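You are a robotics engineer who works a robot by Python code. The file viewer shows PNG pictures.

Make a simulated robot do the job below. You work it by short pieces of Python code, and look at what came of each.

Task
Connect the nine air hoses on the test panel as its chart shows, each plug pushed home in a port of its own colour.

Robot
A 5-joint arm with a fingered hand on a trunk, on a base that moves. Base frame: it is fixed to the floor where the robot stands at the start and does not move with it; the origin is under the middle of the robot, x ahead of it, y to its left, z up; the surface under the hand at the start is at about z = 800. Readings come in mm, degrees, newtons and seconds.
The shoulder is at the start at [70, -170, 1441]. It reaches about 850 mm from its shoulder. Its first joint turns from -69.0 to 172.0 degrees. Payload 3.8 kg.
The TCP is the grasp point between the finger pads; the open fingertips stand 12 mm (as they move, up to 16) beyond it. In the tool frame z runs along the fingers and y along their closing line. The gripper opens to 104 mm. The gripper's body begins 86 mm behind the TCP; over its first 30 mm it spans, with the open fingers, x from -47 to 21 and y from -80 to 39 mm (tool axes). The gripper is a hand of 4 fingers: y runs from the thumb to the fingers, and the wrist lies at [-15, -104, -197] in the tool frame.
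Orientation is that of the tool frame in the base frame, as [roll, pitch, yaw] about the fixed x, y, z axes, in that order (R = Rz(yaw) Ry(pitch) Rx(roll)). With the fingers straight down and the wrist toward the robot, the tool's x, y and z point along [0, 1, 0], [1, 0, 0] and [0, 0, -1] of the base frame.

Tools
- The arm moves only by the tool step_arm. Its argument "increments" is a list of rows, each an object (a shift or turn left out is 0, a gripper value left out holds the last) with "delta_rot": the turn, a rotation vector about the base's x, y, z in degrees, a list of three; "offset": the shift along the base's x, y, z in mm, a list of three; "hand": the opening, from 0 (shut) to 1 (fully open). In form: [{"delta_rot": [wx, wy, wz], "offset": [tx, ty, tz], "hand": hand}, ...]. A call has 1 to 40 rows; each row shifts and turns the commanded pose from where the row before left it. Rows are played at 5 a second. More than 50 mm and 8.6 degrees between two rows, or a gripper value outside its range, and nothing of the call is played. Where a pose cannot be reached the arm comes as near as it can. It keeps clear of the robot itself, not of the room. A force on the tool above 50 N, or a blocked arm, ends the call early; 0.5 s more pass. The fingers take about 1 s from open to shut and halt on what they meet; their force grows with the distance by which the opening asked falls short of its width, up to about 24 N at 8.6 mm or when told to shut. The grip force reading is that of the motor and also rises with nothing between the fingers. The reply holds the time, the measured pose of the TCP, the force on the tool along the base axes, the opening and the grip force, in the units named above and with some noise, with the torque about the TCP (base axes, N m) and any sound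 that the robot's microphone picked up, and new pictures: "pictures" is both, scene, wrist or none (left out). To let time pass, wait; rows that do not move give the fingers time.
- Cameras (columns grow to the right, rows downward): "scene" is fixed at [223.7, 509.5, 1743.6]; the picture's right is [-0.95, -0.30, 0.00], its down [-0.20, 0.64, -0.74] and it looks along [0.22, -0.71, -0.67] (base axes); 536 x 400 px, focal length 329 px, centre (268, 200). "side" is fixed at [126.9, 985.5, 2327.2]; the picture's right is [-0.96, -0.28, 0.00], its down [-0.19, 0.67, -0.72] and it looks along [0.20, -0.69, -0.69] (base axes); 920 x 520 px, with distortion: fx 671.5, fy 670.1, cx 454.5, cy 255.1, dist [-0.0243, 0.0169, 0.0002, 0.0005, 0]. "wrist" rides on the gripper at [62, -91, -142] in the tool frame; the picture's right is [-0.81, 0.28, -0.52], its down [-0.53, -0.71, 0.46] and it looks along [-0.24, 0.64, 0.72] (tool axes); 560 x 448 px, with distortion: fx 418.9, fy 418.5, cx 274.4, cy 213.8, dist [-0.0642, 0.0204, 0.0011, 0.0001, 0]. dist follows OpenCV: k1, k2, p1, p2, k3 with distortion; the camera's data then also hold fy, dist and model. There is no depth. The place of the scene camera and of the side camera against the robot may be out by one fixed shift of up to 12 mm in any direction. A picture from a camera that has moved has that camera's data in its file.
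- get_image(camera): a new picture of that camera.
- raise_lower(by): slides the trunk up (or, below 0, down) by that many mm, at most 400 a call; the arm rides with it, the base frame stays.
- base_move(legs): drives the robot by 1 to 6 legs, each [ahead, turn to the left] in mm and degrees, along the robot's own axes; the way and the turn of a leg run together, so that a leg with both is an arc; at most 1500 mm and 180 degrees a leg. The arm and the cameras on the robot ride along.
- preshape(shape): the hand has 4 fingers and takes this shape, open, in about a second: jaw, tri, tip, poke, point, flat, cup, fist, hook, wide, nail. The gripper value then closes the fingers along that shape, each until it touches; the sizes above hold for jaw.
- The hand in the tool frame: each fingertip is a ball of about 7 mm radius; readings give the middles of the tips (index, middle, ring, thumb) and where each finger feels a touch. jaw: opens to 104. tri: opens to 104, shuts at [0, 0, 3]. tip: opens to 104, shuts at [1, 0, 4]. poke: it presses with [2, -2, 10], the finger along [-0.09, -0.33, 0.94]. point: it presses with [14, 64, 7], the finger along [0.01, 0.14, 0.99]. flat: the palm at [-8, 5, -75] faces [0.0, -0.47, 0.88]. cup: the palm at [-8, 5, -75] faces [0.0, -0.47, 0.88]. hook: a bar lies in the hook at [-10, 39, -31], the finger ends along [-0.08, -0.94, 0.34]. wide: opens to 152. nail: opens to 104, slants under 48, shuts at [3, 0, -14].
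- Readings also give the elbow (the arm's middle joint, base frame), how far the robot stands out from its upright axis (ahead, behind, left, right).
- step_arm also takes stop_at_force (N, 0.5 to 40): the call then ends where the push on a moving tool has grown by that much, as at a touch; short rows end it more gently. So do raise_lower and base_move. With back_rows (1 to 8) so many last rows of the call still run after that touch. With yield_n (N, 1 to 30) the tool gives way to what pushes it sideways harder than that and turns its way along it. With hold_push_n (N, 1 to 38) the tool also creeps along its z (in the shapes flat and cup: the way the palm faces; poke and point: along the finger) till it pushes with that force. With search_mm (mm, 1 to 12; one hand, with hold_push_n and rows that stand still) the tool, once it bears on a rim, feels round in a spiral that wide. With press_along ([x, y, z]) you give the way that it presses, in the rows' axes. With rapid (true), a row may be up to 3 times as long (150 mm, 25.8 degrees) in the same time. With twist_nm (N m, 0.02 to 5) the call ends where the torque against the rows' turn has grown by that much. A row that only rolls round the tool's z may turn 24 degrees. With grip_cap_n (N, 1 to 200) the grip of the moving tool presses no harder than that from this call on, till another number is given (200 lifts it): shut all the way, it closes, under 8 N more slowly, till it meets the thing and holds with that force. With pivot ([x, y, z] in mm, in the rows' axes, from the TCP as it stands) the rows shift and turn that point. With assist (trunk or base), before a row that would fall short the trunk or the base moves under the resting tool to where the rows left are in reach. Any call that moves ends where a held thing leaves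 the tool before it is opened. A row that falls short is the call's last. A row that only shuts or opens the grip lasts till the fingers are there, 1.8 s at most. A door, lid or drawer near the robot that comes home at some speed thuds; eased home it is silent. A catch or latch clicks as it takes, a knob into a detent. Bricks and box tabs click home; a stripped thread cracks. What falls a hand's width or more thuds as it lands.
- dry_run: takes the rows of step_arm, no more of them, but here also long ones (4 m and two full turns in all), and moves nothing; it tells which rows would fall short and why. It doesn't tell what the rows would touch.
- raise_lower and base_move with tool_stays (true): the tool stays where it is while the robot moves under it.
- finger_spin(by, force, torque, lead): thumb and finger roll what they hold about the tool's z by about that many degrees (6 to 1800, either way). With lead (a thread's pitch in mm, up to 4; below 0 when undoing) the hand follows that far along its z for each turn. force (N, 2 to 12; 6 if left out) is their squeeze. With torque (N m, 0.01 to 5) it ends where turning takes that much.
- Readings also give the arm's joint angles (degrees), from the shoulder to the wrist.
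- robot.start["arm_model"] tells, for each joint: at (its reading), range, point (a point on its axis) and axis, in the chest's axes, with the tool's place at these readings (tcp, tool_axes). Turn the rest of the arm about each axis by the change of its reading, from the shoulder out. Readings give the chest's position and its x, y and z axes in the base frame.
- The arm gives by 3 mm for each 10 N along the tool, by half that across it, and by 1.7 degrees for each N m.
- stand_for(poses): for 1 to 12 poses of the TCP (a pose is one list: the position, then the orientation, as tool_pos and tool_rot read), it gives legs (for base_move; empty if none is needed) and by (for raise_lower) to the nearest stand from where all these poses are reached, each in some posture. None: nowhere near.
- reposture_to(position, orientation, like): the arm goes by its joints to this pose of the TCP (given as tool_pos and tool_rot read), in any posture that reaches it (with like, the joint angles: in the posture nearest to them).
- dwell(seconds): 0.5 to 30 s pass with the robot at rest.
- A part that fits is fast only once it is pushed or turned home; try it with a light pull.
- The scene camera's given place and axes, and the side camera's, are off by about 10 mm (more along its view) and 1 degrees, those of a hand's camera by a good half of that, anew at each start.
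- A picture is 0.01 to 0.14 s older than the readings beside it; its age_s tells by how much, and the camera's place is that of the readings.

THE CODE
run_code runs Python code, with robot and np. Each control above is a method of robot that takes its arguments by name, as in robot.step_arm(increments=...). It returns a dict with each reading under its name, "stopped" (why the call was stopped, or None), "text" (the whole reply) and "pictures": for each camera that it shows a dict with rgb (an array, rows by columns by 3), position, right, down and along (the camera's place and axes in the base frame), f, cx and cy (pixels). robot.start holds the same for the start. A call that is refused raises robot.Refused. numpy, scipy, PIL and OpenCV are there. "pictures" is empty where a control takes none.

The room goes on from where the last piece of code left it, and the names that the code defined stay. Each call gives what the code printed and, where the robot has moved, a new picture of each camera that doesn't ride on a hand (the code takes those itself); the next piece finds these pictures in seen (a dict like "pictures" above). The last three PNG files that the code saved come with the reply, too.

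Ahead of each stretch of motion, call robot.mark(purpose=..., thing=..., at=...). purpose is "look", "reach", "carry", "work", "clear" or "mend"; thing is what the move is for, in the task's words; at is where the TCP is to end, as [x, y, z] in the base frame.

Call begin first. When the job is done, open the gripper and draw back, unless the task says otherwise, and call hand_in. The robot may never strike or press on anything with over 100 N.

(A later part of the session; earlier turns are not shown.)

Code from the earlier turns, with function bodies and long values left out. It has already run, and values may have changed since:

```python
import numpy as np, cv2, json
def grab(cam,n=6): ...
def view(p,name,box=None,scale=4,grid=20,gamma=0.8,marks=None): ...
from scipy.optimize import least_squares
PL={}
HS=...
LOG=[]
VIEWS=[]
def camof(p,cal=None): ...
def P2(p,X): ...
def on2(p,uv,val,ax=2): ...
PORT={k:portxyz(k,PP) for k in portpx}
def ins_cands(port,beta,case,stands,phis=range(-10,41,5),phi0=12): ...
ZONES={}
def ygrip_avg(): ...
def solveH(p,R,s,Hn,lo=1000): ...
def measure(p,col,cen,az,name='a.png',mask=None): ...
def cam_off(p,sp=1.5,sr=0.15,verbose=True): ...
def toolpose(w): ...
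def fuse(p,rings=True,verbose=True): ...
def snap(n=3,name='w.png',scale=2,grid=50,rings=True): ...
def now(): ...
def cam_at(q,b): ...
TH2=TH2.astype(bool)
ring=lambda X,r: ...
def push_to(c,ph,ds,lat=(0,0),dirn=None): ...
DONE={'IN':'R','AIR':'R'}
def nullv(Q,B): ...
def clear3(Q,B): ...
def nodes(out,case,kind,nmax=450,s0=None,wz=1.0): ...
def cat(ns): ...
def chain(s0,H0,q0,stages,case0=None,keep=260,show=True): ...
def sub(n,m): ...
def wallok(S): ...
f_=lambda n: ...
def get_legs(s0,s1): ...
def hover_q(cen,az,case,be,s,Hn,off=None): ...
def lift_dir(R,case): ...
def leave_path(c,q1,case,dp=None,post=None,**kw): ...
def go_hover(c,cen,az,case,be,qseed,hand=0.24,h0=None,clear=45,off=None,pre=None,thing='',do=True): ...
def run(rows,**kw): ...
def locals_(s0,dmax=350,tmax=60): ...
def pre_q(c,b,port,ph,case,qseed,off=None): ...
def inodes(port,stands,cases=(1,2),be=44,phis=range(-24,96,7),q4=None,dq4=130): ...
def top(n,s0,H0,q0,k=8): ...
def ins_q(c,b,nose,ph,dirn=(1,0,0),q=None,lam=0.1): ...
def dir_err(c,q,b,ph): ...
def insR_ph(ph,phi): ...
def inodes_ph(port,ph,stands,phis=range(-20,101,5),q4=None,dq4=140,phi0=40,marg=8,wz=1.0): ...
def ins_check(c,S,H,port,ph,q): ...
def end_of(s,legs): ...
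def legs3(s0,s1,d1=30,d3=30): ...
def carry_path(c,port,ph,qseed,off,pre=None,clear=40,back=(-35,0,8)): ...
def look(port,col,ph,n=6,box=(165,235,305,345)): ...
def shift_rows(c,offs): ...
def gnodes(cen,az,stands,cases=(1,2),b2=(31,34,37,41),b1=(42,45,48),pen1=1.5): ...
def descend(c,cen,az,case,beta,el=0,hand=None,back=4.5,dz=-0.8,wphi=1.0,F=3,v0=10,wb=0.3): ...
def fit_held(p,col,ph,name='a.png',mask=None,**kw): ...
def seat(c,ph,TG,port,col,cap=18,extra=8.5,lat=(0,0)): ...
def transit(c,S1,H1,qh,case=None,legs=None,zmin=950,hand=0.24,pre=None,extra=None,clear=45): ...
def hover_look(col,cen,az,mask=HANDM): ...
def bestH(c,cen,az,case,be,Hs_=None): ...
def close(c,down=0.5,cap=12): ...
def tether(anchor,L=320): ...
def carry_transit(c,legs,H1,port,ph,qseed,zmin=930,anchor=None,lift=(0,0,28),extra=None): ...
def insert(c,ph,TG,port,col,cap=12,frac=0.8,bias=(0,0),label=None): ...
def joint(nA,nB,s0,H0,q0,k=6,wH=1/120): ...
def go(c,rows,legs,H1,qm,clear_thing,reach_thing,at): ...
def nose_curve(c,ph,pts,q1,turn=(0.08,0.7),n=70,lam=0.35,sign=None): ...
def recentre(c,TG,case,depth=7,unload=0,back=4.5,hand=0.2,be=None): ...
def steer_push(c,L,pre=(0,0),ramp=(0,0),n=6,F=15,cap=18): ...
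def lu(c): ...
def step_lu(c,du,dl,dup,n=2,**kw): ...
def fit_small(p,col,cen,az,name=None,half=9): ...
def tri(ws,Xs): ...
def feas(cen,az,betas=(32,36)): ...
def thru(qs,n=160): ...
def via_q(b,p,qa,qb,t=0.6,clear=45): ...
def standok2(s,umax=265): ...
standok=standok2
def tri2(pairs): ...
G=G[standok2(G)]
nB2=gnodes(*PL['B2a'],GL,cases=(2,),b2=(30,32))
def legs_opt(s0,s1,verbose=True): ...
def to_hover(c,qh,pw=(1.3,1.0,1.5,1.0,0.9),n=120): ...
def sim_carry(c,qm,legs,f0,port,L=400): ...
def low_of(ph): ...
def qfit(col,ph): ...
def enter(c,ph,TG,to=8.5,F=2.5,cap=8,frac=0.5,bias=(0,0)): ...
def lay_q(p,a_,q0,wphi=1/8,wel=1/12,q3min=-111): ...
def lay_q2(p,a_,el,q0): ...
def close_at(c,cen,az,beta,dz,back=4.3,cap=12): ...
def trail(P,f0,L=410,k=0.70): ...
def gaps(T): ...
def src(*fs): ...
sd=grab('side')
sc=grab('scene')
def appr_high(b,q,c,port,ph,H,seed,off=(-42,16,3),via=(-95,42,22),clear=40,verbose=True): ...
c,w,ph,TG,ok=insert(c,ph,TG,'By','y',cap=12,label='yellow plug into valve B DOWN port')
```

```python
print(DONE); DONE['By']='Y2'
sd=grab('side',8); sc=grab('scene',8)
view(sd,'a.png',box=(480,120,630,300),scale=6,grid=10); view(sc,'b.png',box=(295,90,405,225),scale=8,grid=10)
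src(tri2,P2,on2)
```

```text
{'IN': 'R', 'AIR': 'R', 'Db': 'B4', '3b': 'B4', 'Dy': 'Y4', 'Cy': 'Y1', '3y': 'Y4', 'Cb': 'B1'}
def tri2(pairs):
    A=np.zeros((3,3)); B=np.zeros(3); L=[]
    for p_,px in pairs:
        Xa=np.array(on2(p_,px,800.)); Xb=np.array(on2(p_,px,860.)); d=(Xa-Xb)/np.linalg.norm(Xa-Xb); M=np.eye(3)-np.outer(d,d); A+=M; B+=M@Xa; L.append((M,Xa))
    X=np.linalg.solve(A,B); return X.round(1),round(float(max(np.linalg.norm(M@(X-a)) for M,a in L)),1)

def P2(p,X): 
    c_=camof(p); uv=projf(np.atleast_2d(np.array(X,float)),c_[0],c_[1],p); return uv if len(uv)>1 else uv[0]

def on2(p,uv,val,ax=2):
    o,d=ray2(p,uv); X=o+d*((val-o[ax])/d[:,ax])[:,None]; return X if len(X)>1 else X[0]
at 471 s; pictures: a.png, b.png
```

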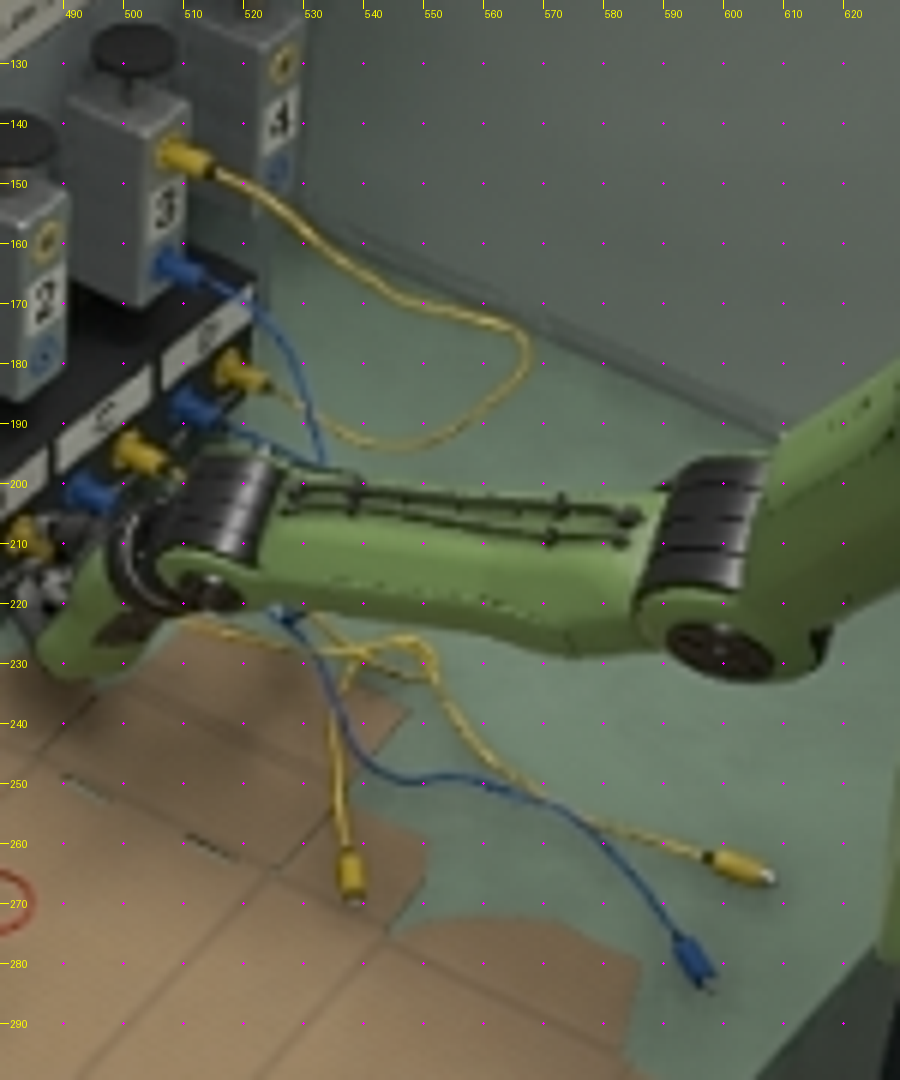

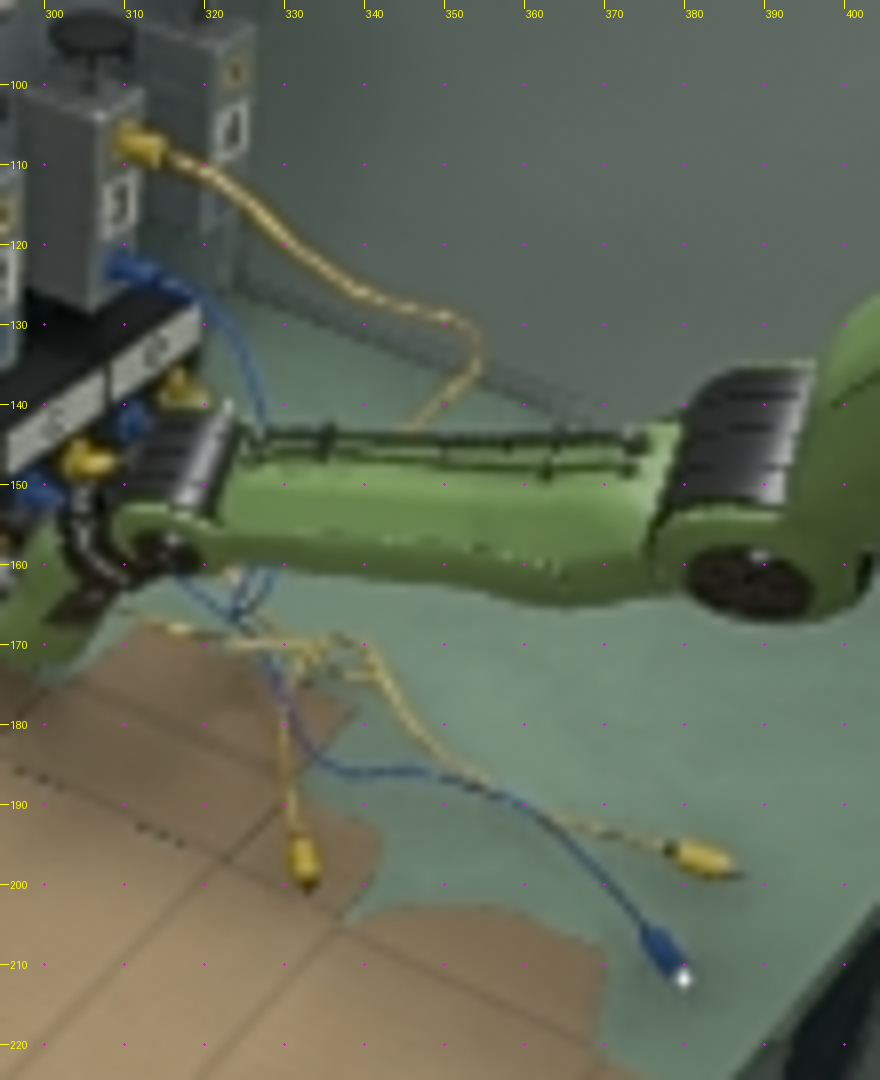

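```python
X=np.array([[640,-620,980],[620,-680,900],[700,-600,1040]])
cand=[]
for i,v in enumerate(VIEWS):
    if v['r']['time_s']>360:
        uv=P2(v,X); cam=camof(v); dep=(X-cam[0])@cam[1][2] if cam[1].shape==(3,3) else 0
        print(i,v['r']['time_s'],uv.round().astype(int).tolist(),np.round(dep),cam[0].round())
```

```text
120 360.3 [[151, -63], [78, -148], [180, 148]] [164. 207. 165.] [ 599. -556. 1170.]
121 361.6 [[149, -60], [75, -147], [180, 152]] [164. 206. 165.] [ 597. -557. 1169.]
122 375.3 [[-149, 636], [-132, 554], [-136, 728]] [476. 552. 447.] [ 374.  179. 1108.]
123 379.9 [[425, 118], [380, 124], [467, 91]] [807. 881. 770.] [499. 240. 865.]
124 382.2 [[445, 104], [398, 110], [489, 76]] [785. 859. 747.] [497. 231. 834.]
125 383.7 [[441, 103], [394, 108], [485, 75]] [785. 859. 748.] [497. 229. 834.]
126 389.5 [[-649, -86], [-595, -156], [-570, 46]] [340. 378. 350.] [ 483.  118. 1207.]
127 395.3 [[490, 306], [427, 247], [539, 382]] [429. 505. 409.] [ 228. -473. 1208.]
128 395.3 [[489, 305], [426, 246], [538, 381]] [428. 505. 409.] [ 229. -473. 1209.]
129 401.1 [[-1230, 771], [-710, 89], [-1613, 2223]] [59. 94. 63.] [ 545. -489.  979.]
130 404.4 [[-9983, 2459], [-1546, -297], [-13267, 13635]] [31. 68. 34.] [ 585. -500.  976.]
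131 405.9 [[-11120, 2461], [-1589, -338], [-14993, 15002]] [30. 68. 33.] [ 588. -500.  977.]
132 407.8 [[-30896, 5161], [-2228, -592], [-37953, 35704]] [24. 63. 27.] [ 596. -499.  976.]
133 409.0 [[-22691, 4245], [-2107, -532], [-26134, 25230]] [26. 63. 29.] [ 593. -500.  976.]
134 423.7 [[2910, 2725], [2287, 2471], [2310, 1826]] [278. 310. 297.] [ 552.  324. 1045.]
135 426.3 [[1677, 481], [1302, 483], [1819, 361]] [370. 438. 355.] [633. 369. 995.]
136 428.0 [[2752, 583], [1783, 541], [3223, 383]] [318. 386. 300.] [638. 374. 971.]
137 429.5 [[2817, 592], [1811, 546], [3311, 387]] [316. 384. 298.] [637. 375. 972.]
138 433.2 [[873, -310], [803, -178], [863, -432]] [399. 476. 376.] [611. 224. 969.]
139 435.1 [[851, -284], [791, -163], [834, -393]] [409. 485. 386.] [609. 225. 977.]
140 439.7 [[566, 2], [564, 43], [534, -47]] [572. 654. 542.] [ 635.  113. 1210.]
141 445.9 [[335, -126], [399, -98], [288, -196]] [-494. -538. -455.] [565.  18. 876.]
142 448.4 [[315, -160], [381, -133], [264, -232]] [-489. -532. -449.] [574.  33. 843.]
143 449.8 [[300, -143], [364, -112], [252, -216]] [-499. -547. -457.] [578.  30. 835.]
144 454.4 [[-206, 106], [-197, 34], [-185, 204]] [352. 394. 360.] [ 444. -131. 1171.]
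145 454.4 [[-206, 106], [-197, 35], [-185, 204]] [352. 394. 360.] [ 444. -131. 1171.]
146 459.4 [[511, 339], [442, 271], [563, 423]] [399. 474. 380.] [ 221. -496. 1170.]
147 464.6 [[-17858, 6477], [-4432, 24], [-13312, 12448]] [41. 71. 47.] [ 546. -447.  978.]
148 467.9 [[-938699, 189861], [-18680, -3131], [-356613, 281565]] [17. 49. 22.] [ 586. -457.  976.]
149 470.1 [[-10523151, 1557583], [-35934, -7761], [-2132678, 1554684]] [10. 43. 15.] [ 596. -457.  977.]
150 471.4 [[-6870887, 1069556], [-34695, -7330], [-1379868, 1016157]] [11. 43. 16.] [ 594. -457.  976.]
at 471 s; pictures: none, as the robot has not moved
```

```python
view(VIEWS[146],'a.png',scale=2,grid=20,gamma=0.7); view(VIEWS[121],'b.png',scale=2,grid=20,gamma=0.7); view(VIEWS[123],'c.png',box=(280,0,560,224),scale=4,grid=20,gamma=0.7)
```

```text
at 471 s; pictures: a.png, b.png, c.png
```

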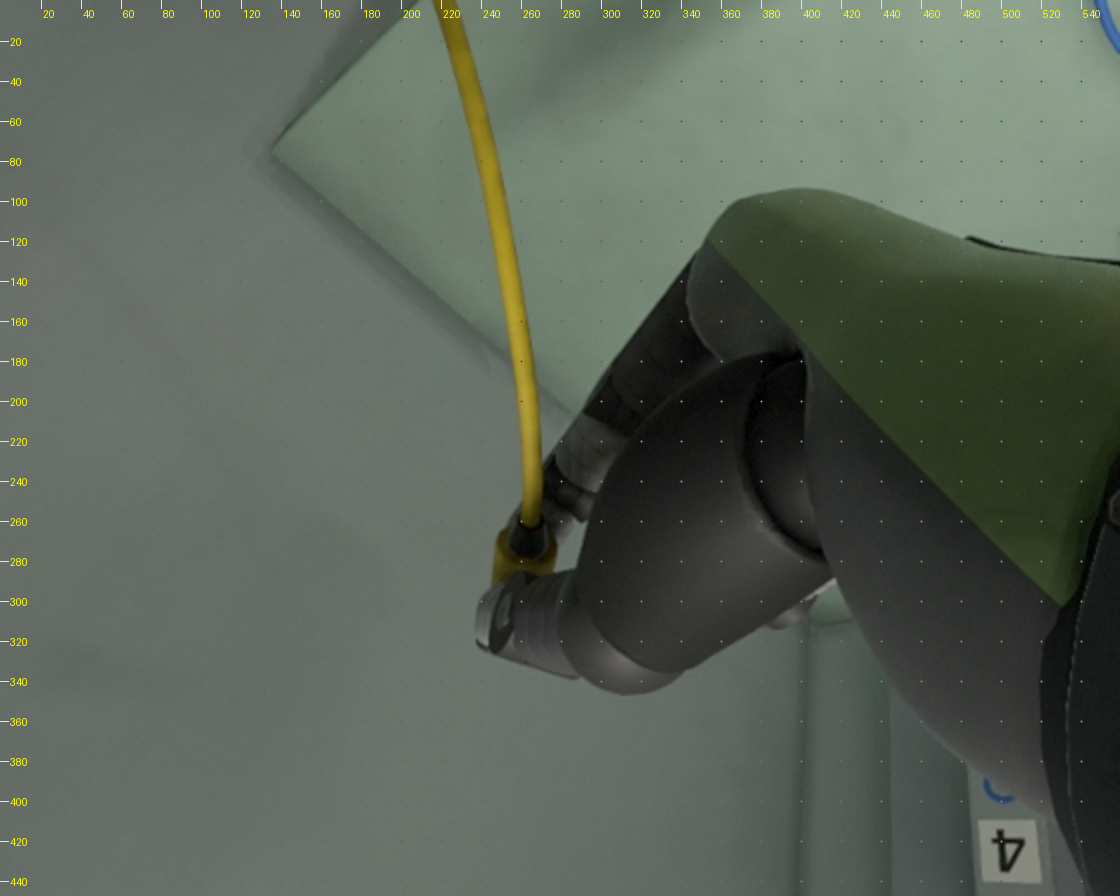

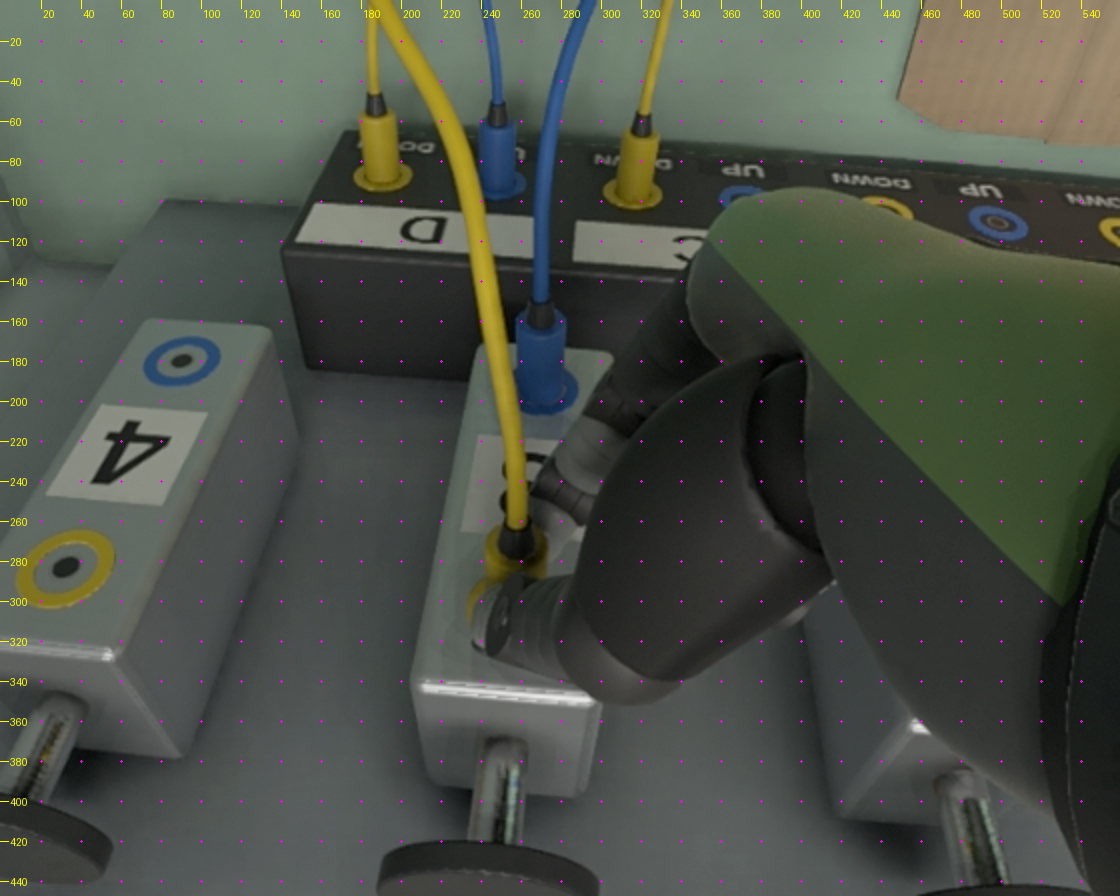

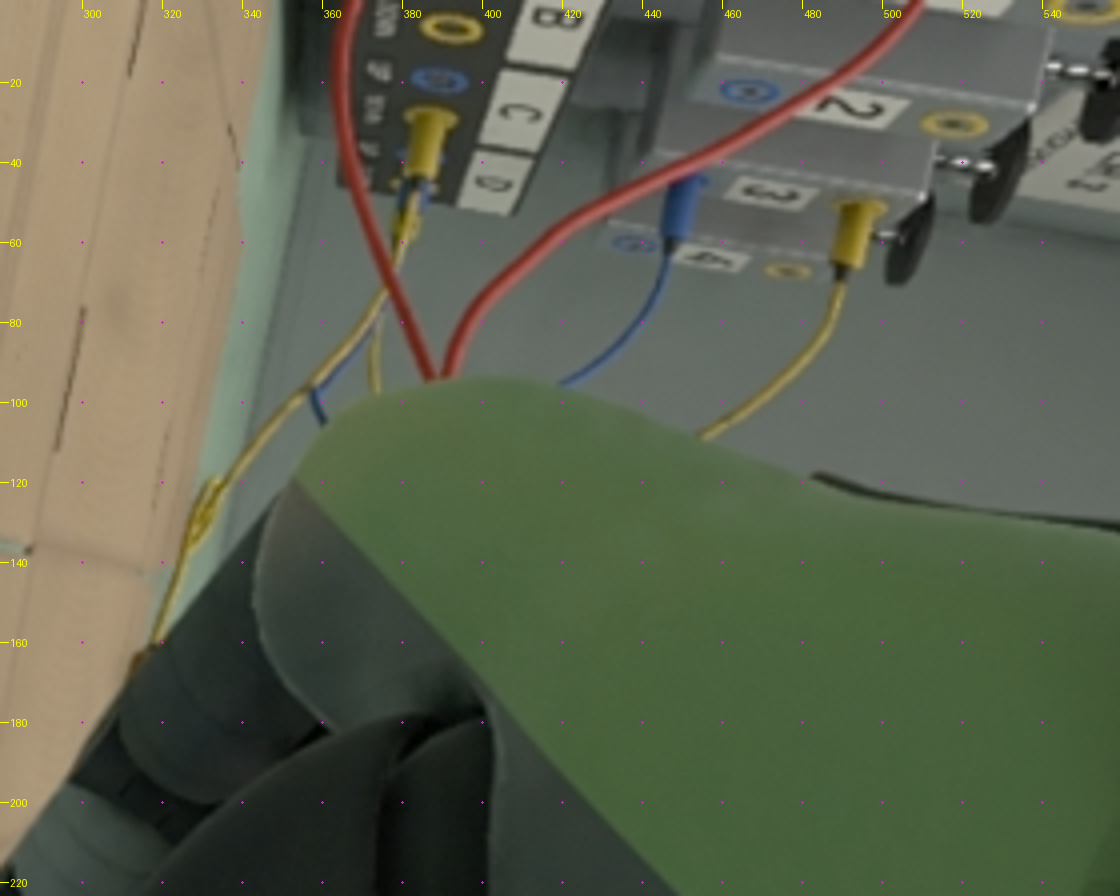

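```python
k=1/5.; o=np.array([300,300])
B3px=np.array([[597,560],[560,620],[520,670],[490,720],[455,775],[420,825],[402,865],[408,897],[440,912],[475,895],[505,850],[535,800],[555,755],[600,680],[650,597]])*k+o-0.5
P=on2(sd,B3px,802.); print('B3 length',np.linalg.norm(np.diff(P,axis=0),axis=1).sum())
def seg_d(X,poly):
    a=poly[:-1]; d=poly[1:]-a; t=np.clip(((X[:,None]-a)*d).sum(-1)/((d*d).sum(-1)+1e-9),0,1); e=X[:,None]-(a+t[...,None]*d); n=np.linalg.norm(e,axis=-1); return n.min(1)
def hose_fit(e0,d0,e1,d1,obs,X0,L=450,N=24,bend=0.35):
    X0=np.array([e0]+list(X0)+[e1],float); s=np.r_[0,np.cumsum(np.linalg.norm(np.diff(X0,axis=0),axis=1))]; X0=np.c_[[np.interp(np.linspace(0,s[-1],N+1),s,X0[:,j]) for j in range(3)]].T; h=L/N
    def mk(x): return np.r_[[e0],x.reshape(-1,3),[e1]]
    def rs(x):
        X=mk(x); r=[(np.linalg.norm(np.diff(X,axis=0),axis=1)-h)*1.5]
        Y=np.r_[[e0-h*np.array(d0)],X,[e1-h*np.array(d1)]]; r.append(bend*np.diff(Y,2,axis=0).ravel()); r.append(np.maximum(802-X[:,2],0))
        for p_,px,wt in obs: r.append(wt*seg_d(np.array(px,float),P2(p_,X)))
        return np.concatenate(r)
    f=least_squares(rs,X0[1:-1].ravel(),max_nfev=200); X=mk(f.x)
    print('res',[seg_d(np.array(px,float),P2(p_,X)).max().round(1) for p_,px,wt in obs]); return X
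def rear(port): return PORT[port]+[-32,0,0]
ypx=np.array([[215,175],[260,195],[300,225],[350,268],[400,300],[450,313],[500,323],[527,345],[520,380],[480,410],[420,443],[380,445],[330,427],[290,398]])/6+[480,120]-0.5
ypc=np.array([[170,157],[215,178],[260,210],[310,258],[360,295],[410,310],[455,320],[480,350],[465,380],[410,425]])/8+[295,90]-0.5
yw=np.array([[840,290],[825,345],[780,392],[740,417],[700,437],[375,340],[376,385]])/4+[280,0]-0.5
H3y=hose_fit(rear('3y'),(-1,0,0),rear('Dy'),(-1,0,0),[(sd,ypx,3),(sc,ypc,3),(VIEWS[123],yw,2)],[[660,-590,1040],[600,-650,950],[600,-700,880],[660,-640,860]],L=np.linalg.norm(np.diff(P,axis=0),axis=1).sum())
print(H3y.round().astype(int).tolist())
```

```text
B3 length 440.1000570514911
res [np.float64(0.5), np.float64(0.4), np.float64(0.5)]
[[737, -567, 1064], [719, -566, 1064], [701, -567, 1061], [686, -572, 1052], [674, -578, 1040], [664, -586, 1027], [652, -594, 1015], [640, -602, 1005], [626, -612, 997], [613, -624, 992], [602, -637, 987], [592, -650, 980], [585, -661, 967], [584, -668, 950], [589, -669, 933], [598, -664, 918], [608, -657, 905], [619, -648, 893], [632, -639, 883], [648, -633, 876], [665, -631, 872], [683, -633, 869], [701, -636, 868], [719, -638, 870], [737, -639, 871]]
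at 471 s; pictures: none, as the robot has not moved
```

```python
HOSE={'3y':H3y}
g=on2(sd,(602.5,264),807.); cY2,aY2=fit_small(sd,'y',g,-150.); PL['Y2f']=(cY2,aY2); print(cY2,aY2)
print(fit_small(sd,'b',*PL['B1f']),fit_small(sd,'y',*PL['Y1f']),fit_small(sd,'b',*PL['B2a']))
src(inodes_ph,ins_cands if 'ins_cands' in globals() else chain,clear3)
print(G.shape,G.min(0),G.max(0))
```

```text
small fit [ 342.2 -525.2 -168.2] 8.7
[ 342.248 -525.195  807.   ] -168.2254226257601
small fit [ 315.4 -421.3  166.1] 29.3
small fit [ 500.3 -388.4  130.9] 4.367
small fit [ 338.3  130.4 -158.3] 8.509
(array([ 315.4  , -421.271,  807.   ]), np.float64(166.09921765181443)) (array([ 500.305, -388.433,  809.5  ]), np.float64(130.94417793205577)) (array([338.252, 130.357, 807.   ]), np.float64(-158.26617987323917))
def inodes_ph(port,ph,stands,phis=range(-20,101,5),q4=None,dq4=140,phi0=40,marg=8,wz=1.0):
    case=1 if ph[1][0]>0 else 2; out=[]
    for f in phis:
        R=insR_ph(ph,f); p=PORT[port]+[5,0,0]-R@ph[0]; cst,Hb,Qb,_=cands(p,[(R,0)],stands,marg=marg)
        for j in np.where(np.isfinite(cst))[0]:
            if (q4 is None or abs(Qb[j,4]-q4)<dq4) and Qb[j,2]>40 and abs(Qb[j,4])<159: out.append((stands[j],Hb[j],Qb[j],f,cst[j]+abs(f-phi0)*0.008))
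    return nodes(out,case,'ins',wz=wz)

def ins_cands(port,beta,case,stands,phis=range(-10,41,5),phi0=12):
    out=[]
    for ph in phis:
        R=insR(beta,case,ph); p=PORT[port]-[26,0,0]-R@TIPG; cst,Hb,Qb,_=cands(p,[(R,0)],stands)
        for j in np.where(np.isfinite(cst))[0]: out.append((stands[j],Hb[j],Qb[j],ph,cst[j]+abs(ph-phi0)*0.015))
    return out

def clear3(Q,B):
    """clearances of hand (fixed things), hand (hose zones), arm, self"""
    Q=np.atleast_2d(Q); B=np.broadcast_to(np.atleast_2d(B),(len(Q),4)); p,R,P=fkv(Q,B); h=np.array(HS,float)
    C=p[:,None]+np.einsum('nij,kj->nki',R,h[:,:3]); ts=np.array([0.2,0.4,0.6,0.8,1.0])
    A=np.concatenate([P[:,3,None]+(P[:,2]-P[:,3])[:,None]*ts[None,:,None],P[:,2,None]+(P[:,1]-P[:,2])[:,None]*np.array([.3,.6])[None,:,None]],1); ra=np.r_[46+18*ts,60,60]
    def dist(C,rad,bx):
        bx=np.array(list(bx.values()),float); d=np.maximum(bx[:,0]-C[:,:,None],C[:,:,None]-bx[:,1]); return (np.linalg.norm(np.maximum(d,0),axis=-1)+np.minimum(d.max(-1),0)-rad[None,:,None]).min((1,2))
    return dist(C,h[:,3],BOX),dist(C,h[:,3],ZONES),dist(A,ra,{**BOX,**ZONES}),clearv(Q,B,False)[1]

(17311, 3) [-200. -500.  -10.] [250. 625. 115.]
at 471 s; pictures: none, as the robot has not moved
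```

```python
def set_zone(name,X,step=2,r=2):
    for k in [k for k in ZONES if k.startswith(name+'_')]: del ZONES[k]
    for i in range(0,len(X)-1,step):
        s=X[i:i+step+1]; ZONES['%s_%d'%(name,i)]=((s.min(0)-r).tolist(),(s.max(0)+r).tolist())
for k in('3y1','3y2','Dy2','Dy1'): ZONES.pop(k,None)
set_zone('h3y',H3y)
for p_ in('3y','Dy','By'): ZONES['p'+p_]=((PORT[p_]+[-34,-7,-7]).tolist(),(PORT[p_]+[0,7,7]).tolist())
phN=(np.array([-10.5,-0.6,25.5]),np.array([-0.46,-0.035,0.887])/np.linalg.norm([-0.46,-0.035,0.887]))
GG=np.array([[u,v,p] for u in range(-100,241,20) for v in range(-600,-99,25) for p in range(-10,61,5)],float); GG=GG[standok(GG)]; print(len(GG))
import time; t0=time.time()
n4b=inodes_ph('4b',phN,GG,phis=range(-10,61,10),phi0=25); n4y=inodes_ph('4y',phN,GG,phis=range(-10,81,10),phi0=30); print(time.time()-t0)
for n in(n4b,n4y):
    print(len(n['cs']))
    for f in np.unique(n['x']):
      for sg in (1,-1):
        js=np.where((n['x']==f)&(n['Q'][:,4]*sg>0))[0]
        if len(js)==0: continue
        j=js[np.argmin(n['cs'][js])]; print(f,len(js),n['S'][j],n['H'][j],n['Q'][j].round(),n['cs'][j].round(2),'cl',n['hf'][j].round(),n['hz'][j].round(),n['nv'][j].round(2))
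```

```text
3410
7.461516857147217
456
-10 13 [  80. -325.   25.] 1324.0 [-22.  72.  61.  49.   0.] 8.77 cl 30.0 32.0 [ 0.27 -0.06 -0.17  0.22  0.22  0.95]
-10 48 [ 220. -350.   25.] 1476.0 [-32.  52.  62.  53. -21.] 6.06 cl 30.0 31.0 [ 0.15 -0.03 -0.21  0.22  0.11  0.97]
0 54 [ 160. -375.   30.] 1476.0 [-32.  55.  65.  39. -23.] 5.67 cl 40.0 25.0 [ 0.19 -0.01 -0.22  0.16  0.36  0.92]
10 38 [  80. -375.   35.] 1444.0 [-31.  63.  64.  31. -20.] 6.18 cl 40.0 21.0 [ 0.26 -0.02 -0.23  0.1   0.59  0.8 ]
20 26 [ 100. -350.   35.] 1468.0 [-35.  63.  66.  24. -27.] 5.99 cl 40.0 12.0 [ 0.26 -0.01 -0.24  0.06  0.73  0.68]
30 29 [ 100. -375.   35.] 1468.0 [-37.  64.  77.   7. -32.] 5.33 cl 37.0 5.0 [ 0.26  0.05 -0.22 -0.18  0.93  0.33]
40 22 [ 120. -375.   35.] 1476.0 [-39.  64.  84.  -6. -39.] 4.63 cl 39.0 -5.0 [ 0.2   0.07 -0.17 -0.26  0.96  0.06]
50 34 [  20. -375.   50.] 1476.0 [-41.  65.  63.  -2. -33.] 4.39 cl 39.0 -11.0 [-0.2  -0.02  0.14  0.27 -0.95  0.14]
60 192 [ -40. -425.  -10.] 1132.0 [  67.   -7.   53.  -77. -145.] 2.38 cl 37.0 -13.0 [ 0.01 -0.07  0.    0.72 -0.01  0.7 ]
524
-10 12 [  40. -350.   30.] 1396.0 [-21.  72.  56.  49.   2.] 8.89 cl 30.0 66.0 [ 0.27 -0.06 -0.16  0.21  0.26  0.94]
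-10 59 [ 140. -325.   25.] 1476.0 [-27.  63.  60.  52.  -9.] 7.4 cl 30.0 66.0 [ 0.21 -0.06 -0.2   0.24  0.17  0.96]
0 38 [  80. -350.   30.] 1468.0 [-27.  67.  62.  41. -11.] 7.54 cl 38.0 60.0 [ 0.27 -0.04 -0.21  0.2   0.37  0.91]
10 19 [  40. -350.   35.] 1468.0 [-30.  71.  59.  35. -12.] 8.31 cl 39.0 53.0 [ 0.31 -0.05 -0.23  0.21  0.52  0.83]
20 22 [ -20. -375.   45.] 1476.0 [-32.  71.  49.  32. -13.] 8.61 cl 38.0 46.0 [ 0.34 -0.07 -0.23  0.18  0.68  0.71]
30 13 [ -20. -350.   45.] 1476.0 [-37.  74.  51.  25. -17.] 9.52 cl 38.0 40.0 [ 0.4  -0.07 -0.27  0.13  0.82  0.56]
40 9 [ -40. -350.   50.] 1476.0 [-44.  76.  50.  18. -16.] 10.67 cl 43.0 36.0 [ 0.45 -0.08 -0.32  0.02  0.96  0.27]
50 10 [ -80. -400.   60.] 1476.0 [-50.  75.  47.  10. -13.] 9.02 cl 40.0 28.0 [-0.43  0.05  0.3   0.27 -0.95  0.17]
60 25 [ -60. -450.   -5.] 1124.0 [  78.   -4.   47.  -81. -142.] 0.82 cl 37.0 19.0 [ 0.01 -0.06  0.01  0.72  0.02  0.7 ]
70 64 [ 240. -400.   15.] 1476.0 [ -21.   36.  121.  -64. -106.] 0.87 cl 36.0 13.0 [ 0.05 -0.06  0.05  0.59  0.69  0.42]
80 253 [ -60. -400.   25.] 1460.0 [  29.   32.   57.  -50. -130.] 1.28 cl 37.0 6.0 [-0.03 -0.07  0.04  0.7   0.33  0.63]
at 471 s; pictures: none, as the robot has not moved
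```

```python
print(np.array(HS).round().astype(int).tolist())
def hand_pts(port,f,ph=phN,off=(10,0,0)):
    R=insR_ph(ph,f); p=PORT[port]+np.array(off)-R@ph[0]; h=np.array(HS,float); return p+h[:,:3]@R.T,h[:,3]
def dense(X,n=6): return np.concatenate([np.linspace(a,b_,n,endpoint=False) for a,b_ in zip(X[:-1],X[1:])]+[X[-1:]])
for port in('4b','4y'):
  for f in(0,20,40,60,70,80,90,100):
    C,r=hand_pts(port,f); D=np.linalg.norm(C[:,None]-dense(H3y)[None],axis=-1)-r[:,None]; i,j=np.unravel_index(D.argmin(),D.shape); print(port,f,D.min().round(),'sphere',i,C[i].round(),'hose',dense(H3y)[j].round())
C,r=hand_pts('4b',70); print(np.c_[C-PORT['4b'],r].round().astype(int).tolist())
```

```text
[[4, 24, -25, 9], [8, 32, -72, 14], [3, -32, -35, 11], [6, -45, -75, 19], [-9, 8, -42, 9], [-26, 6, -49, 9], [-28, 28, -60, 11], [-10, 30, -55, 10], [-12, 10, -92, 33], [-12, -25, -115, 36], [-15, -62, -145, 39], [-15, -104, -197, 46], [62, -105, -160, 22], [58, -97, -151, 14]]
4b 0 48.0 sphere 1 [ 683. -647. 1016.] hose [ 650. -595. 1013.]
4b 20 32.0 sphere 8 [ 676. -651. 1037.] hose [ 654. -593. 1017.]
4b 40 15.0 sphere 8 [ 676. -635. 1025.] hose [ 654. -593. 1017.]
4b 60 6.0 sphere 8 [ 676. -625. 1009.] hose [ 652. -594. 1015.]
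4b 70 1.0 sphere 9 [ 656. -624. 1037.] hose [ 654. -593. 1017.]
4b 80 -10.0 sphere 9 [ 656. -616. 1027.] hose [ 652. -594. 1015.]
4b 90 -20.0 sphere 9 [ 656. -610. 1016.] hose [ 650. -595. 1013.]
4b 100 -22.0 sphere 9 [ 656. -606. 1004.] hose [ 646. -598. 1010.]
4y 0 72.0 sphere 1 [ 683. -647. 1092.] hose [ 684. -573. 1050.]
4y 20 59.0 sphere 1 [ 683. -639. 1081.] hose [ 680. -575. 1046.]
4y 40 49.0 sphere 8 [ 676. -635. 1102.] hose [ 686. -572. 1052.]
4y 60 31.0 sphere 8 [ 676. -625. 1085.] hose [ 684. -573. 1050.]
4y 70 23.0 sphere 8 [ 676. -622. 1076.] hose [ 680. -575. 1046.]
4y 80 17.0 sphere 8 [ 676. -621. 1067.] hose [ 676. -577. 1042.]
4y 90 13.0 sphere 8 [ 676. -621. 1057.] hose [ 671. -581. 1036.]
4y 100 10.0 sphere 8 [ 676. -623. 1047.] hose [ 667. -584. 1031.]
[[-42, 18, -18, 9], [-86, 37, -18, 14], [-49, 3, 37, 11], [-85, 13, 56, 19], [-51, 30, 4, 9], [-49, 47, 12, 9], [-59, 61, -6, 11], [-63, 44, -14, 10], [-94, 54, 12, 33], [-113, 52, 50, 36], [-137, 55, 91, 39], [-182, 62, 140, 46], [-184, -18, 112, 22], [-175, -16, 104, 14]]
at 471 s; pictures: none, as the robot has not moved
```

```python
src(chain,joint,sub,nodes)
GG=np.array([[u,v,p] for u in range(-100,241,20) for v in range(-600,-49,25) for p in range(-10,91,5)],float); GG=GG[standok(GG)]; print(len(GG))
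n4b=inodes_ph('4b',phN,GG,phis=range(60,76,5),phi0=60,q4=-120,dq4=45); n4y=inodes_ph('4y',phN,GG,phis=range(60,91,5),phi0=72,q4=-120,dq4=45)
nY2f=gnodes(*PL['Y2f'],GG,cases=(2,))
for n in(n4b,n4y,nY2f):
    print(len(n['cs']))
    for j in np.argsort(n['cs']+abs(n['H']-1460)/300)[:8]: print(n['x'][j],n['S'][j],n['H'][j],n['Q'][j].round(),n['cs'][j].round(2),'cl',n['hf'][j].round(),n['hz'][j].round(),n['nv'][j].round(2))
```

```text
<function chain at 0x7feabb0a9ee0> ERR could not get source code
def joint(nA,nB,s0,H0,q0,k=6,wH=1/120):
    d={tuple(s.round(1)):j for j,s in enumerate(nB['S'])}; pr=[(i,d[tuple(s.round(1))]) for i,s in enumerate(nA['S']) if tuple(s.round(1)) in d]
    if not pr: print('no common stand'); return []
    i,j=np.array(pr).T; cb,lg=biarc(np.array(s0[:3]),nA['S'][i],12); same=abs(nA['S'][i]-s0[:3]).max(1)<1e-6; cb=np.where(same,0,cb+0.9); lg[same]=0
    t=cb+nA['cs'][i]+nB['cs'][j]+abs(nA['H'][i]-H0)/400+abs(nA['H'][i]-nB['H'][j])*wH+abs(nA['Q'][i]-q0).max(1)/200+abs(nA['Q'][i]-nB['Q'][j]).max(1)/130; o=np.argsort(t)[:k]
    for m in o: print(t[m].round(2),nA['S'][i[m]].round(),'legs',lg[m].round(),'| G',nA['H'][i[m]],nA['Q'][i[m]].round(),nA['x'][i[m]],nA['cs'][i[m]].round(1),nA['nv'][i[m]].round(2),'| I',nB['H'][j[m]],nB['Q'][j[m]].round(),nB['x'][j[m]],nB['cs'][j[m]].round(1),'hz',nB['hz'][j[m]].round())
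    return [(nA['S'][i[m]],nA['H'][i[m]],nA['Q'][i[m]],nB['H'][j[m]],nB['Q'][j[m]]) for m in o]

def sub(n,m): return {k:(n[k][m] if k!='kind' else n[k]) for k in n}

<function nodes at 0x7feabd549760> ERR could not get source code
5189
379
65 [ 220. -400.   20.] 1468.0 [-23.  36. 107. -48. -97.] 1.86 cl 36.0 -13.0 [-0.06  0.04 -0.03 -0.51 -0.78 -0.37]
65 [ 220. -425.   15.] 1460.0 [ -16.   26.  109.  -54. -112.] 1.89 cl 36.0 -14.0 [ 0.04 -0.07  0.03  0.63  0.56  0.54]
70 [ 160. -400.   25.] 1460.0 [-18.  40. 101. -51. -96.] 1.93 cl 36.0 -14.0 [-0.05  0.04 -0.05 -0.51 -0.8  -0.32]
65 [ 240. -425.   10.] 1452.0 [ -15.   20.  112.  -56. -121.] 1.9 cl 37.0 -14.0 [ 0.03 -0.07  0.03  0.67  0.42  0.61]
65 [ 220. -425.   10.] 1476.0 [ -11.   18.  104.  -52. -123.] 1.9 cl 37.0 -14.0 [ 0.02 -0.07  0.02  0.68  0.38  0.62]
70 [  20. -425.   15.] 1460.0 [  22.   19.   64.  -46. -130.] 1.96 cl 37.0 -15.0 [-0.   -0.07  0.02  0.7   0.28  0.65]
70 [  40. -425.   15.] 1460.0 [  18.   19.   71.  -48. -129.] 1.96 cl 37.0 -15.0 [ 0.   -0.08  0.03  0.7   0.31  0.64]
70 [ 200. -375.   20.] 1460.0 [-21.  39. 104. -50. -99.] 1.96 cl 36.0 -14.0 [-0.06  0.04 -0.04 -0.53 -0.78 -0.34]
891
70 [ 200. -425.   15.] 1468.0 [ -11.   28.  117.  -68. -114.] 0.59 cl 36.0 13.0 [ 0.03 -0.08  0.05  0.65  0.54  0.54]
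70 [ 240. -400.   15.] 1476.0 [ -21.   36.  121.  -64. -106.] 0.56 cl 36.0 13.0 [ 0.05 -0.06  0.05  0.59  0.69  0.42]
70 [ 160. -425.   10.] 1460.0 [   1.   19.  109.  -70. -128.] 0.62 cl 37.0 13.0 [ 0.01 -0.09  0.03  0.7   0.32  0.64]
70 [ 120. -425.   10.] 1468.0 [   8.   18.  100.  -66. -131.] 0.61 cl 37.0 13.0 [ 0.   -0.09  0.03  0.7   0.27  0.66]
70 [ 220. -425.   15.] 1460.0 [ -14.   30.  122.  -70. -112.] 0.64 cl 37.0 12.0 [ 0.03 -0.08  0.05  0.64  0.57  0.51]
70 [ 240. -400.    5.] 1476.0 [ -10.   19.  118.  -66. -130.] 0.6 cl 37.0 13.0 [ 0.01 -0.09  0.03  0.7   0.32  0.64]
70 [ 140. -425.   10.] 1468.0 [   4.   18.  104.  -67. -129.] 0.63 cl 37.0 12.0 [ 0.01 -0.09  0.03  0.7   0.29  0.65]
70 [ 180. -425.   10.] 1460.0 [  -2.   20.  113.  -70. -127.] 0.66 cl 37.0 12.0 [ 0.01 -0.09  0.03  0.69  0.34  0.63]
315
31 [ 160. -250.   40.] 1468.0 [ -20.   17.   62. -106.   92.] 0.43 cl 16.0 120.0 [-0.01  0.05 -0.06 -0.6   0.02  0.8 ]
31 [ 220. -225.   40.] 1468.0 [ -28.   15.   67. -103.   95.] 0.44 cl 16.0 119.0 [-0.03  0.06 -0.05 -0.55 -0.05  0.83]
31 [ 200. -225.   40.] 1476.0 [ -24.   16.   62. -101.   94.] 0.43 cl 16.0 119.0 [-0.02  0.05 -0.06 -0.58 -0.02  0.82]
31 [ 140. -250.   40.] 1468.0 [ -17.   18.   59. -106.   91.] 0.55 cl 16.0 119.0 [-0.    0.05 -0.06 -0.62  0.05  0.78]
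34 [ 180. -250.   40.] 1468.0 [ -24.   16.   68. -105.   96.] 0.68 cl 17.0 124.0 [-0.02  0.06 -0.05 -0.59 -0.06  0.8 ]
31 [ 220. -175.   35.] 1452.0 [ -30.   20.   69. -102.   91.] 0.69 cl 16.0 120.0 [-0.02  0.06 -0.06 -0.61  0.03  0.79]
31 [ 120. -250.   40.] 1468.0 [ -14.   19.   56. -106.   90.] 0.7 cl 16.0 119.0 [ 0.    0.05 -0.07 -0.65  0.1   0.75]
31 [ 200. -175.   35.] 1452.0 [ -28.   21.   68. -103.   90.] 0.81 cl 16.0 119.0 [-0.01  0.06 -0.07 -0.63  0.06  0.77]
at 471 s; pictures: none, as the robot has not moved
```

```python
s0=c['b']
_=joint(nY2f,n4y,np.array([160,-330,30.]),1460,np.array([-20,30,100,-60,-100.]))
for nm,cen_,az_ in(('a',(330,-330,809.5),170.),('b',(325,-385,809.5),180.),('c',(335,-475,807),-170.),('d',(365,-580,807),-155.),('e',(395,-630,807),-145.)):
    n_=gnodes(np.array(cen_,float),az_,GG,cases=(2,),b2=(31,34))
    print(nm,cen_,az_)
    if n_ is None: continue
    j=np.argmin(n_['cs']); print('   best',n_['S'][j],n_['H'][j],n_['Q'][j].round(),n_['cs'][j].round(2)); _=joint(n_,n4b,s0,1390,c['q'],k=2)
```

```text
inf [180. -50.  20.] legs [ 3427.  -100. -3440.    90.] | G 1380.0 [ -28.   36.   76. -106.   76.] 31 2.1 [ 0.03  0.05 -0.1  -0.77  0.34  0.54] | I 1460.0 [-39.  74.  67. -14. -76.] 90 4.0 hz -3.0
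inf [220. -50.  15.] legs [ 2409.  -100. -2386.    85.] | G 1372.0 [ -34.   37.   88. -105.   81.] 37 2.7 [ 0.02  0.07 -0.1  -0.8   0.24  0.55] | I 1476.0 [-35.  69.  72. -16. -85.] 90 2.5 hz -2.0
inf [220. -75.  15.] legs [ 2216.  -100. -2188.    85.] | G 1364.0 [ -38.   36.   96. -107.   85.] 41 3.2 [ 0.01  0.08 -0.09 -0.82  0.16  0.56] | I 1476.0 [-40.  73.  77. -17. -76.] 85 4.1 hz 0.0
a (330, -330, 809.5) 170.0
   best [100. -75.  25.] 1476.0 [   3.   17.   42. -107.   93.] 1.35
no common stand
b (325, -385, 809.5) 180.0
   best [ 220. -100.   30.] 1476.0 [ -21.   15.   63. -106.   95.] 0.41
no common stand
c (335, -475, 807) -170.0
   best [ 200. -200.   40.] 1476.0 [ -24.   14.   63. -104.   96.] 0.42
no common stand
d (365, -580, 807) -155.0
   best [ 180. -350.   55.] 1468.0 [ -26.   13.   68. -106.   97.] 0.42
12.9 [240. -75.  20.] legs [260.   8.   8. -13.] | G 1332.0 [ -46.   42.   95. -103.   80.] 31 2.9 [-0.01  0.07 -0.11 -0.8   0.11  0.59] | I 1468.0 [-38.  63.  62.   0. -75.] 75 4.5 hz -17.0
e (395, -630, 807) -145.0
   best [ 160. -375.   60.] 1444.0 [ -32.   18.   74. -106.   93.] 0.5
12.66 [ 220. -125.   20.] legs [ 46.  -5. 182.   0.] | G 1300.0 [ -50.   49.  105. -103.   80.] 34 3.9 [-0.01  0.08 -0.12 -0.85 -0.02  0.52] | I 1468.0 [-37.  62.  72. -10. -76.] 75 3.2 hz -16.0
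13.61 [240. -75.  20.] legs [260.   8.   8. -13.] | G 1324.0 [-52.  49.  95. -91.  81.] 34 3.5 [-0.02  0.06 -0.12 -0.83 -0.05  0.56] | I 1468.0 [-38.  63.  62.   0. -75.] 75 4.5 hz -17.0
at 471 s; pictures: none, as the robot has not moved
```

```python
def pair1(nA,nB,k=5,wd=1/250,tol=14):
    """pairs of stands joined by a single arc"""
    A=nA['S']; B=nB['S']; d=B[None,:,:2]-A[:,None,:2]; dp=B[None,:,2]-A[:,None,2]; m=np.radians(A[:,None,2]+dp/2)
    al=d[...,0]*np.cos(m)+d[...,1]*np.sin(m); la=-d[...,0]*np.sin(m)+d[...,1]*np.cos(m)
    t=nA['cs'][:,None]+nB['cs'][None]+np.hypot(al,6*dp)*wd+abs(nA['H'][:,None]-nB['H'][None])/200+np.where(abs(la)<tol,abs(la)/40,1e3)
    o=np.dstack(np.unravel_index(np.argsort(t,axis=None)[:k],t.shape))[0]
    for i,j in o: print(t[i,j].round(2),A[i],nA['H'][i],nA['Q'][i].round(),nA['x'][i],nA['cs'][i].round(1),'leg',al[i,j].round(),dp[i,j],la[i,j].round(),'|',B[j],nB['H'][j],nB['Q'][j].round(),nB['x'][j],nB['cs'][j].round(1),nB['nv'][j].round(2))
    return o
print('Y2f'); _=pair1(nY2f,n4y)
for nm,cen_,az_ in(('b',(325,-385,809.5),180.),('c',(335,-475,807),-170.),('d',(365,-580,807),-155.),('e',(395,-630,807),-145.)):
    n_=gnodes(np.array(cen_,float),az_,GG,cases=(2,),b2=(31,34)); print(nm); _=pair1(n_,n4b,k=3)
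```

```text
Y2f
2.37 [ 140. -250.   40.] 1468.0 [ -17.   18.   59. -106.   91.] 31 0.6 leg 0.0 -15.0 0.0 | [ 140. -250.   25.] 1460.0 [-32.  66.  97. -50. -83.] 90 1.4 [ 0.07 -0.01  0.05  0.37  0.91 -0.18]
2.39 [ 160. -250.   40.] 1468.0 [ -20.   17.   62. -106.   92.] 31 0.4 leg -47.0 -10.0 2.0 | [ 120. -275.   30.] 1468.0 [-34.  67.  95. -51. -78.] 90 1.6 [-0.06  0.   -0.06 -0.33 -0.91  0.23]
2.44 [ 160. -250.   40.] 1468.0 [ -20.   17.   62. -106.   92.] 31 0.4 leg 0.0 -20.0 0.0 | [ 160. -250.   20.] 1460.0 [-24.  59.  99. -52. -96.] 90 1.5 [ 0.05 -0.03  0.06  0.51  0.86  0.02]
2.49 [ 160. -250.   40.] 1468.0 [ -20.   17.   62. -106.   92.] 31 0.4 leg -47.0 -15.0 0.0 | [ 120. -275.   25.] 1468.0 [-21.  57.  94. -53. -96.] 90 1.6 [ 0.04 -0.03  0.07  0.53  0.85  0.06]
2.53 [ 160. -250.   40.] 1468.0 [ -20.   17.   62. -106.   92.] 31 0.4 leg -17.0 -15.0 11.0 | [ 140. -250.   25.] 1460.0 [-32.  66.  97. -50. -83.] 90 1.4 [ 0.07 -0.01  0.05  0.37  0.91 -0.18]
b
5.38 [ 180. -100.   30.] 1476.0 [ -16.   16.   58. -107.   93.] 31 0.4 leg 65.0 -10.0 -3.0 | [240. -75.  20.] 1468.0 [-38.  63.  62.   0. -75.] 75 4.5 [ 0.2  -0.09 -0.15  0.31  0.95  0.03]
5.41 [ 200. -100.   30.] 1476.0 [ -19.   15.   61. -106.   94.] 31 0.4 leg 47.0 -10.0 6.0 | [240. -75.  20.] 1468.0 [-38.  63.  62.   0. -75.] 75 4.5 [ 0.2  -0.09 -0.15  0.31  0.95  0.03]
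5.7 [ 160. -100.   30.] 1476.0 [ -13.   17.   55. -107.   92.] 31 0.5 leg 83.0 -10.0 -11.0 | [240. -75.  20.] 1468.0 [-38.  63.  62.   0. -75.] 75 4.5 [ 0.2  -0.09 -0.15  0.31  0.95  0.03]
c
3.62 [ 220. -150.   35.] 1444.0 [ -31.   18.   74. -107.   93.] 31 0.5 leg -47.0 -10.0 -2.0 | [ 180. -175.   25.] 1476.0 [-35.  60.  74. -16. -76.] 75 2.6 [-0.14  0.02  0.05 -0.23 -0.97  0.09]
3.68 [ 220. -150.   35.] 1444.0 [ -31.   18.   74. -107.   93.] 31 0.5 leg 0.0 -15.0 0.0 | [ 220. -150.   20.] 1476.0 [-35.  60.  76. -14. -79.] 75 2.7 [-0.15  0.02  0.07 -0.27 -0.96  0.04]
3.86 [ 200. -150.   35.] 1452.0 [ -27.   19.   70. -106.   92.] 31 0.6 leg -30.0 -10.0 -12.0 | [ 180. -175.   25.] 1476.0 [-35.  60.  74. -16. -76.] 75 2.6 [-0.14  0.02  0.05 -0.23 -0.97  0.09]
d
3.11 [ 120. -375.   55.] 1476.0 [ -17.   16.   58. -106.   93.] 31 0.4 leg 0.0 -25.0 0.0 | [ 120. -375.   30.] 1468.0 [-18.  45.  91. -47. -92.] 75 2.1 [-0.05  0.04 -0.05 -0.48 -0.85 -0.2 ]
3.18 [ 180. -350.   55.] 1468.0 [ -26.   13.   68. -106.   97.] 31 0.4 leg 0.0 -30.0 0.0 | [ 180. -350.   25.] 1476.0 [-26.  46.  97. -42. -88.] 70 2.0 [-0.07  0.02 -0.03 -0.41 -0.9  -0.18]
3.22 [ 120. -375.   55.] 1476.0 [ -17.   16.   58. -106.   93.] 31 0.4 leg 0.0 -30.0 0.0 | [ 120. -375.   25.] 1468.0 [ -11.   39.   90.  -48. -103.] 75 2.0 [-0.04  0.05 -0.05 -0.58 -0.73 -0.35]
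e
3.45 [ 160. -375.   60.] 1444.0 [ -32.   18.   74. -106.   93.] 31 0.5 leg 0.0 -35.0 0.0 | [ 160. -375.   25.] 1436.0 [-21.  45. 103. -54. -94.] 75 2.1 [-0.05  0.04 -0.05 -0.5  -0.83 -0.23]
3.51 [ 160. -375.   60.] 1444.0 [ -32.   18.   74. -106.   93.] 31 0.5 leg 0.0 -30.0 0.0 | [ 160. -375.   30.] 1452.0 [-30.  53. 101. -47. -77.] 70 2.3 [-0.08  0.   -0.04 -0.28 -0.96 -0.03]
3.52 [ 140. -375.   60.] 1460.0 [ -28.   19.   67. -102.   92.] 31 0.6 leg 0.0 -30.0 0.0 | [ 140. -375.   30.] 1444.0 [-25.  50.  99. -51. -85.] 75 2.1 [-0.06  0.03 -0.05 -0.41 -0.91 -0.1 ]
at 471 s; pictures: none, as the robot has not moved
```

```python
c=now(); cen,az=fit_small(sd,'b',*PL['B2a'])
js=top(nB2,c['b'],c['b'][3],c['q'],k=8)
for j in js[:6]: legs_opt(c['b'],nB2['S'][j])
```

```text
small fit [ 338.3  130.4 -158.3] 8.509
2 6.68 case 2 [175. 350.  55.] 1476.0 [ -26.   11.   67. -105.  100.] x 32 cs 0.45 cl 16.0 383.0 null [-0.05  0.05 -0.04 -0.45 -0.24  0.86] legs [ 10.  67. 580. -37.]
0 7.12 case 2 [175. 425.  50.] 1468.0 [ -29.   16.   65. -101.   94.] x 30 cs 0.4 cl 15.0 383.0 null [-0.04  0.05 -0.05 -0.53 -0.14  0.84] legs [  0.  75. 673. -50.]
3 7.33 case 2 [125. 400.  50.] 1476.0 [ -21.   17.   58. -102.   92.] x 30 cs 0.49 cl 15.0 383.0 null [-0.02  0.05 -0.06 -0.59 -0.07  0.8 ] legs [ 15.  83. 630. -58.]
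1 7.58 case 2 [150. 400.  50.] 1460.0 [ -27.   16.   67. -106.   93.] x 30 cs 0.4 cl 15.0 382.0 null [-0.03  0.05 -0.05 -0.55 -0.12  0.83] legs [-88.  75. 724. -50.]
8 7.67 case 2 [175. 475.  45.] 1444.0 [ -34.   20.   72. -101.   91.] x 30 cs 0.68 cl 15.0 382.0 null [-0.04  0.05 -0.06 -0.59 -0.09  0.8 ] legs [ 47.  83. 693. -63.]
4 7.86 case 2 [100. 375.  50.] 1468.0 [ -19.   18.   62. -105.   92.] x 32 cs 0.54 cl 16.0 383.0 null [-0.02  0.05 -0.06 -0.61 -0.09  0.78] legs [-85.  83. 693. -58.]
13 8.02 case 2 [175. 500.  45.] 1460.0 [-32.  21.  63. -95.  90.] x 30 cs 0.83 cl 16.0 382.0 null [-0.03  0.05 -0.07 -0.61 -0.06  0.79] legs [ 10.  83. 753. -63.]
5 8.12 case 2 [200. 475.  45.] 1428.0 [ -39.   19.   79. -104.   93.] x 30 cs 0.57 cl 15.0 382.0 null [-0.05  0.06 -0.06 -0.55 -0.12  0.82] legs [-121.   75.  850.  -55.]
[175. 350.  55.] 1044 [[75.0, 50.0], [272.0, 12.0], [247.0, -32.0]]
[175. 425.  50.] 1162 [[75.0, 50.0], [356.0, 16.0], [241.0, -41.0]]
[125. 400.  50.] 1187 [[25.0, 50.0], [362.0, 20.0], [245.0, -45.0]]
[150. 400.  50.] 1160 [[50.0, 50.0], [387.0, 16.0], [201.0, -41.0]]
[175. 475.  45.] 1254 [[50.0, 50.0], [439.0, 16.0], [231.0, -46.0]]
[100. 375.  50.] 1190 [[0.0, 50.0], [395.0, 20.0], [203.0, -45.0]]
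at 471 s; pictures: none, as the robot has not moved
```

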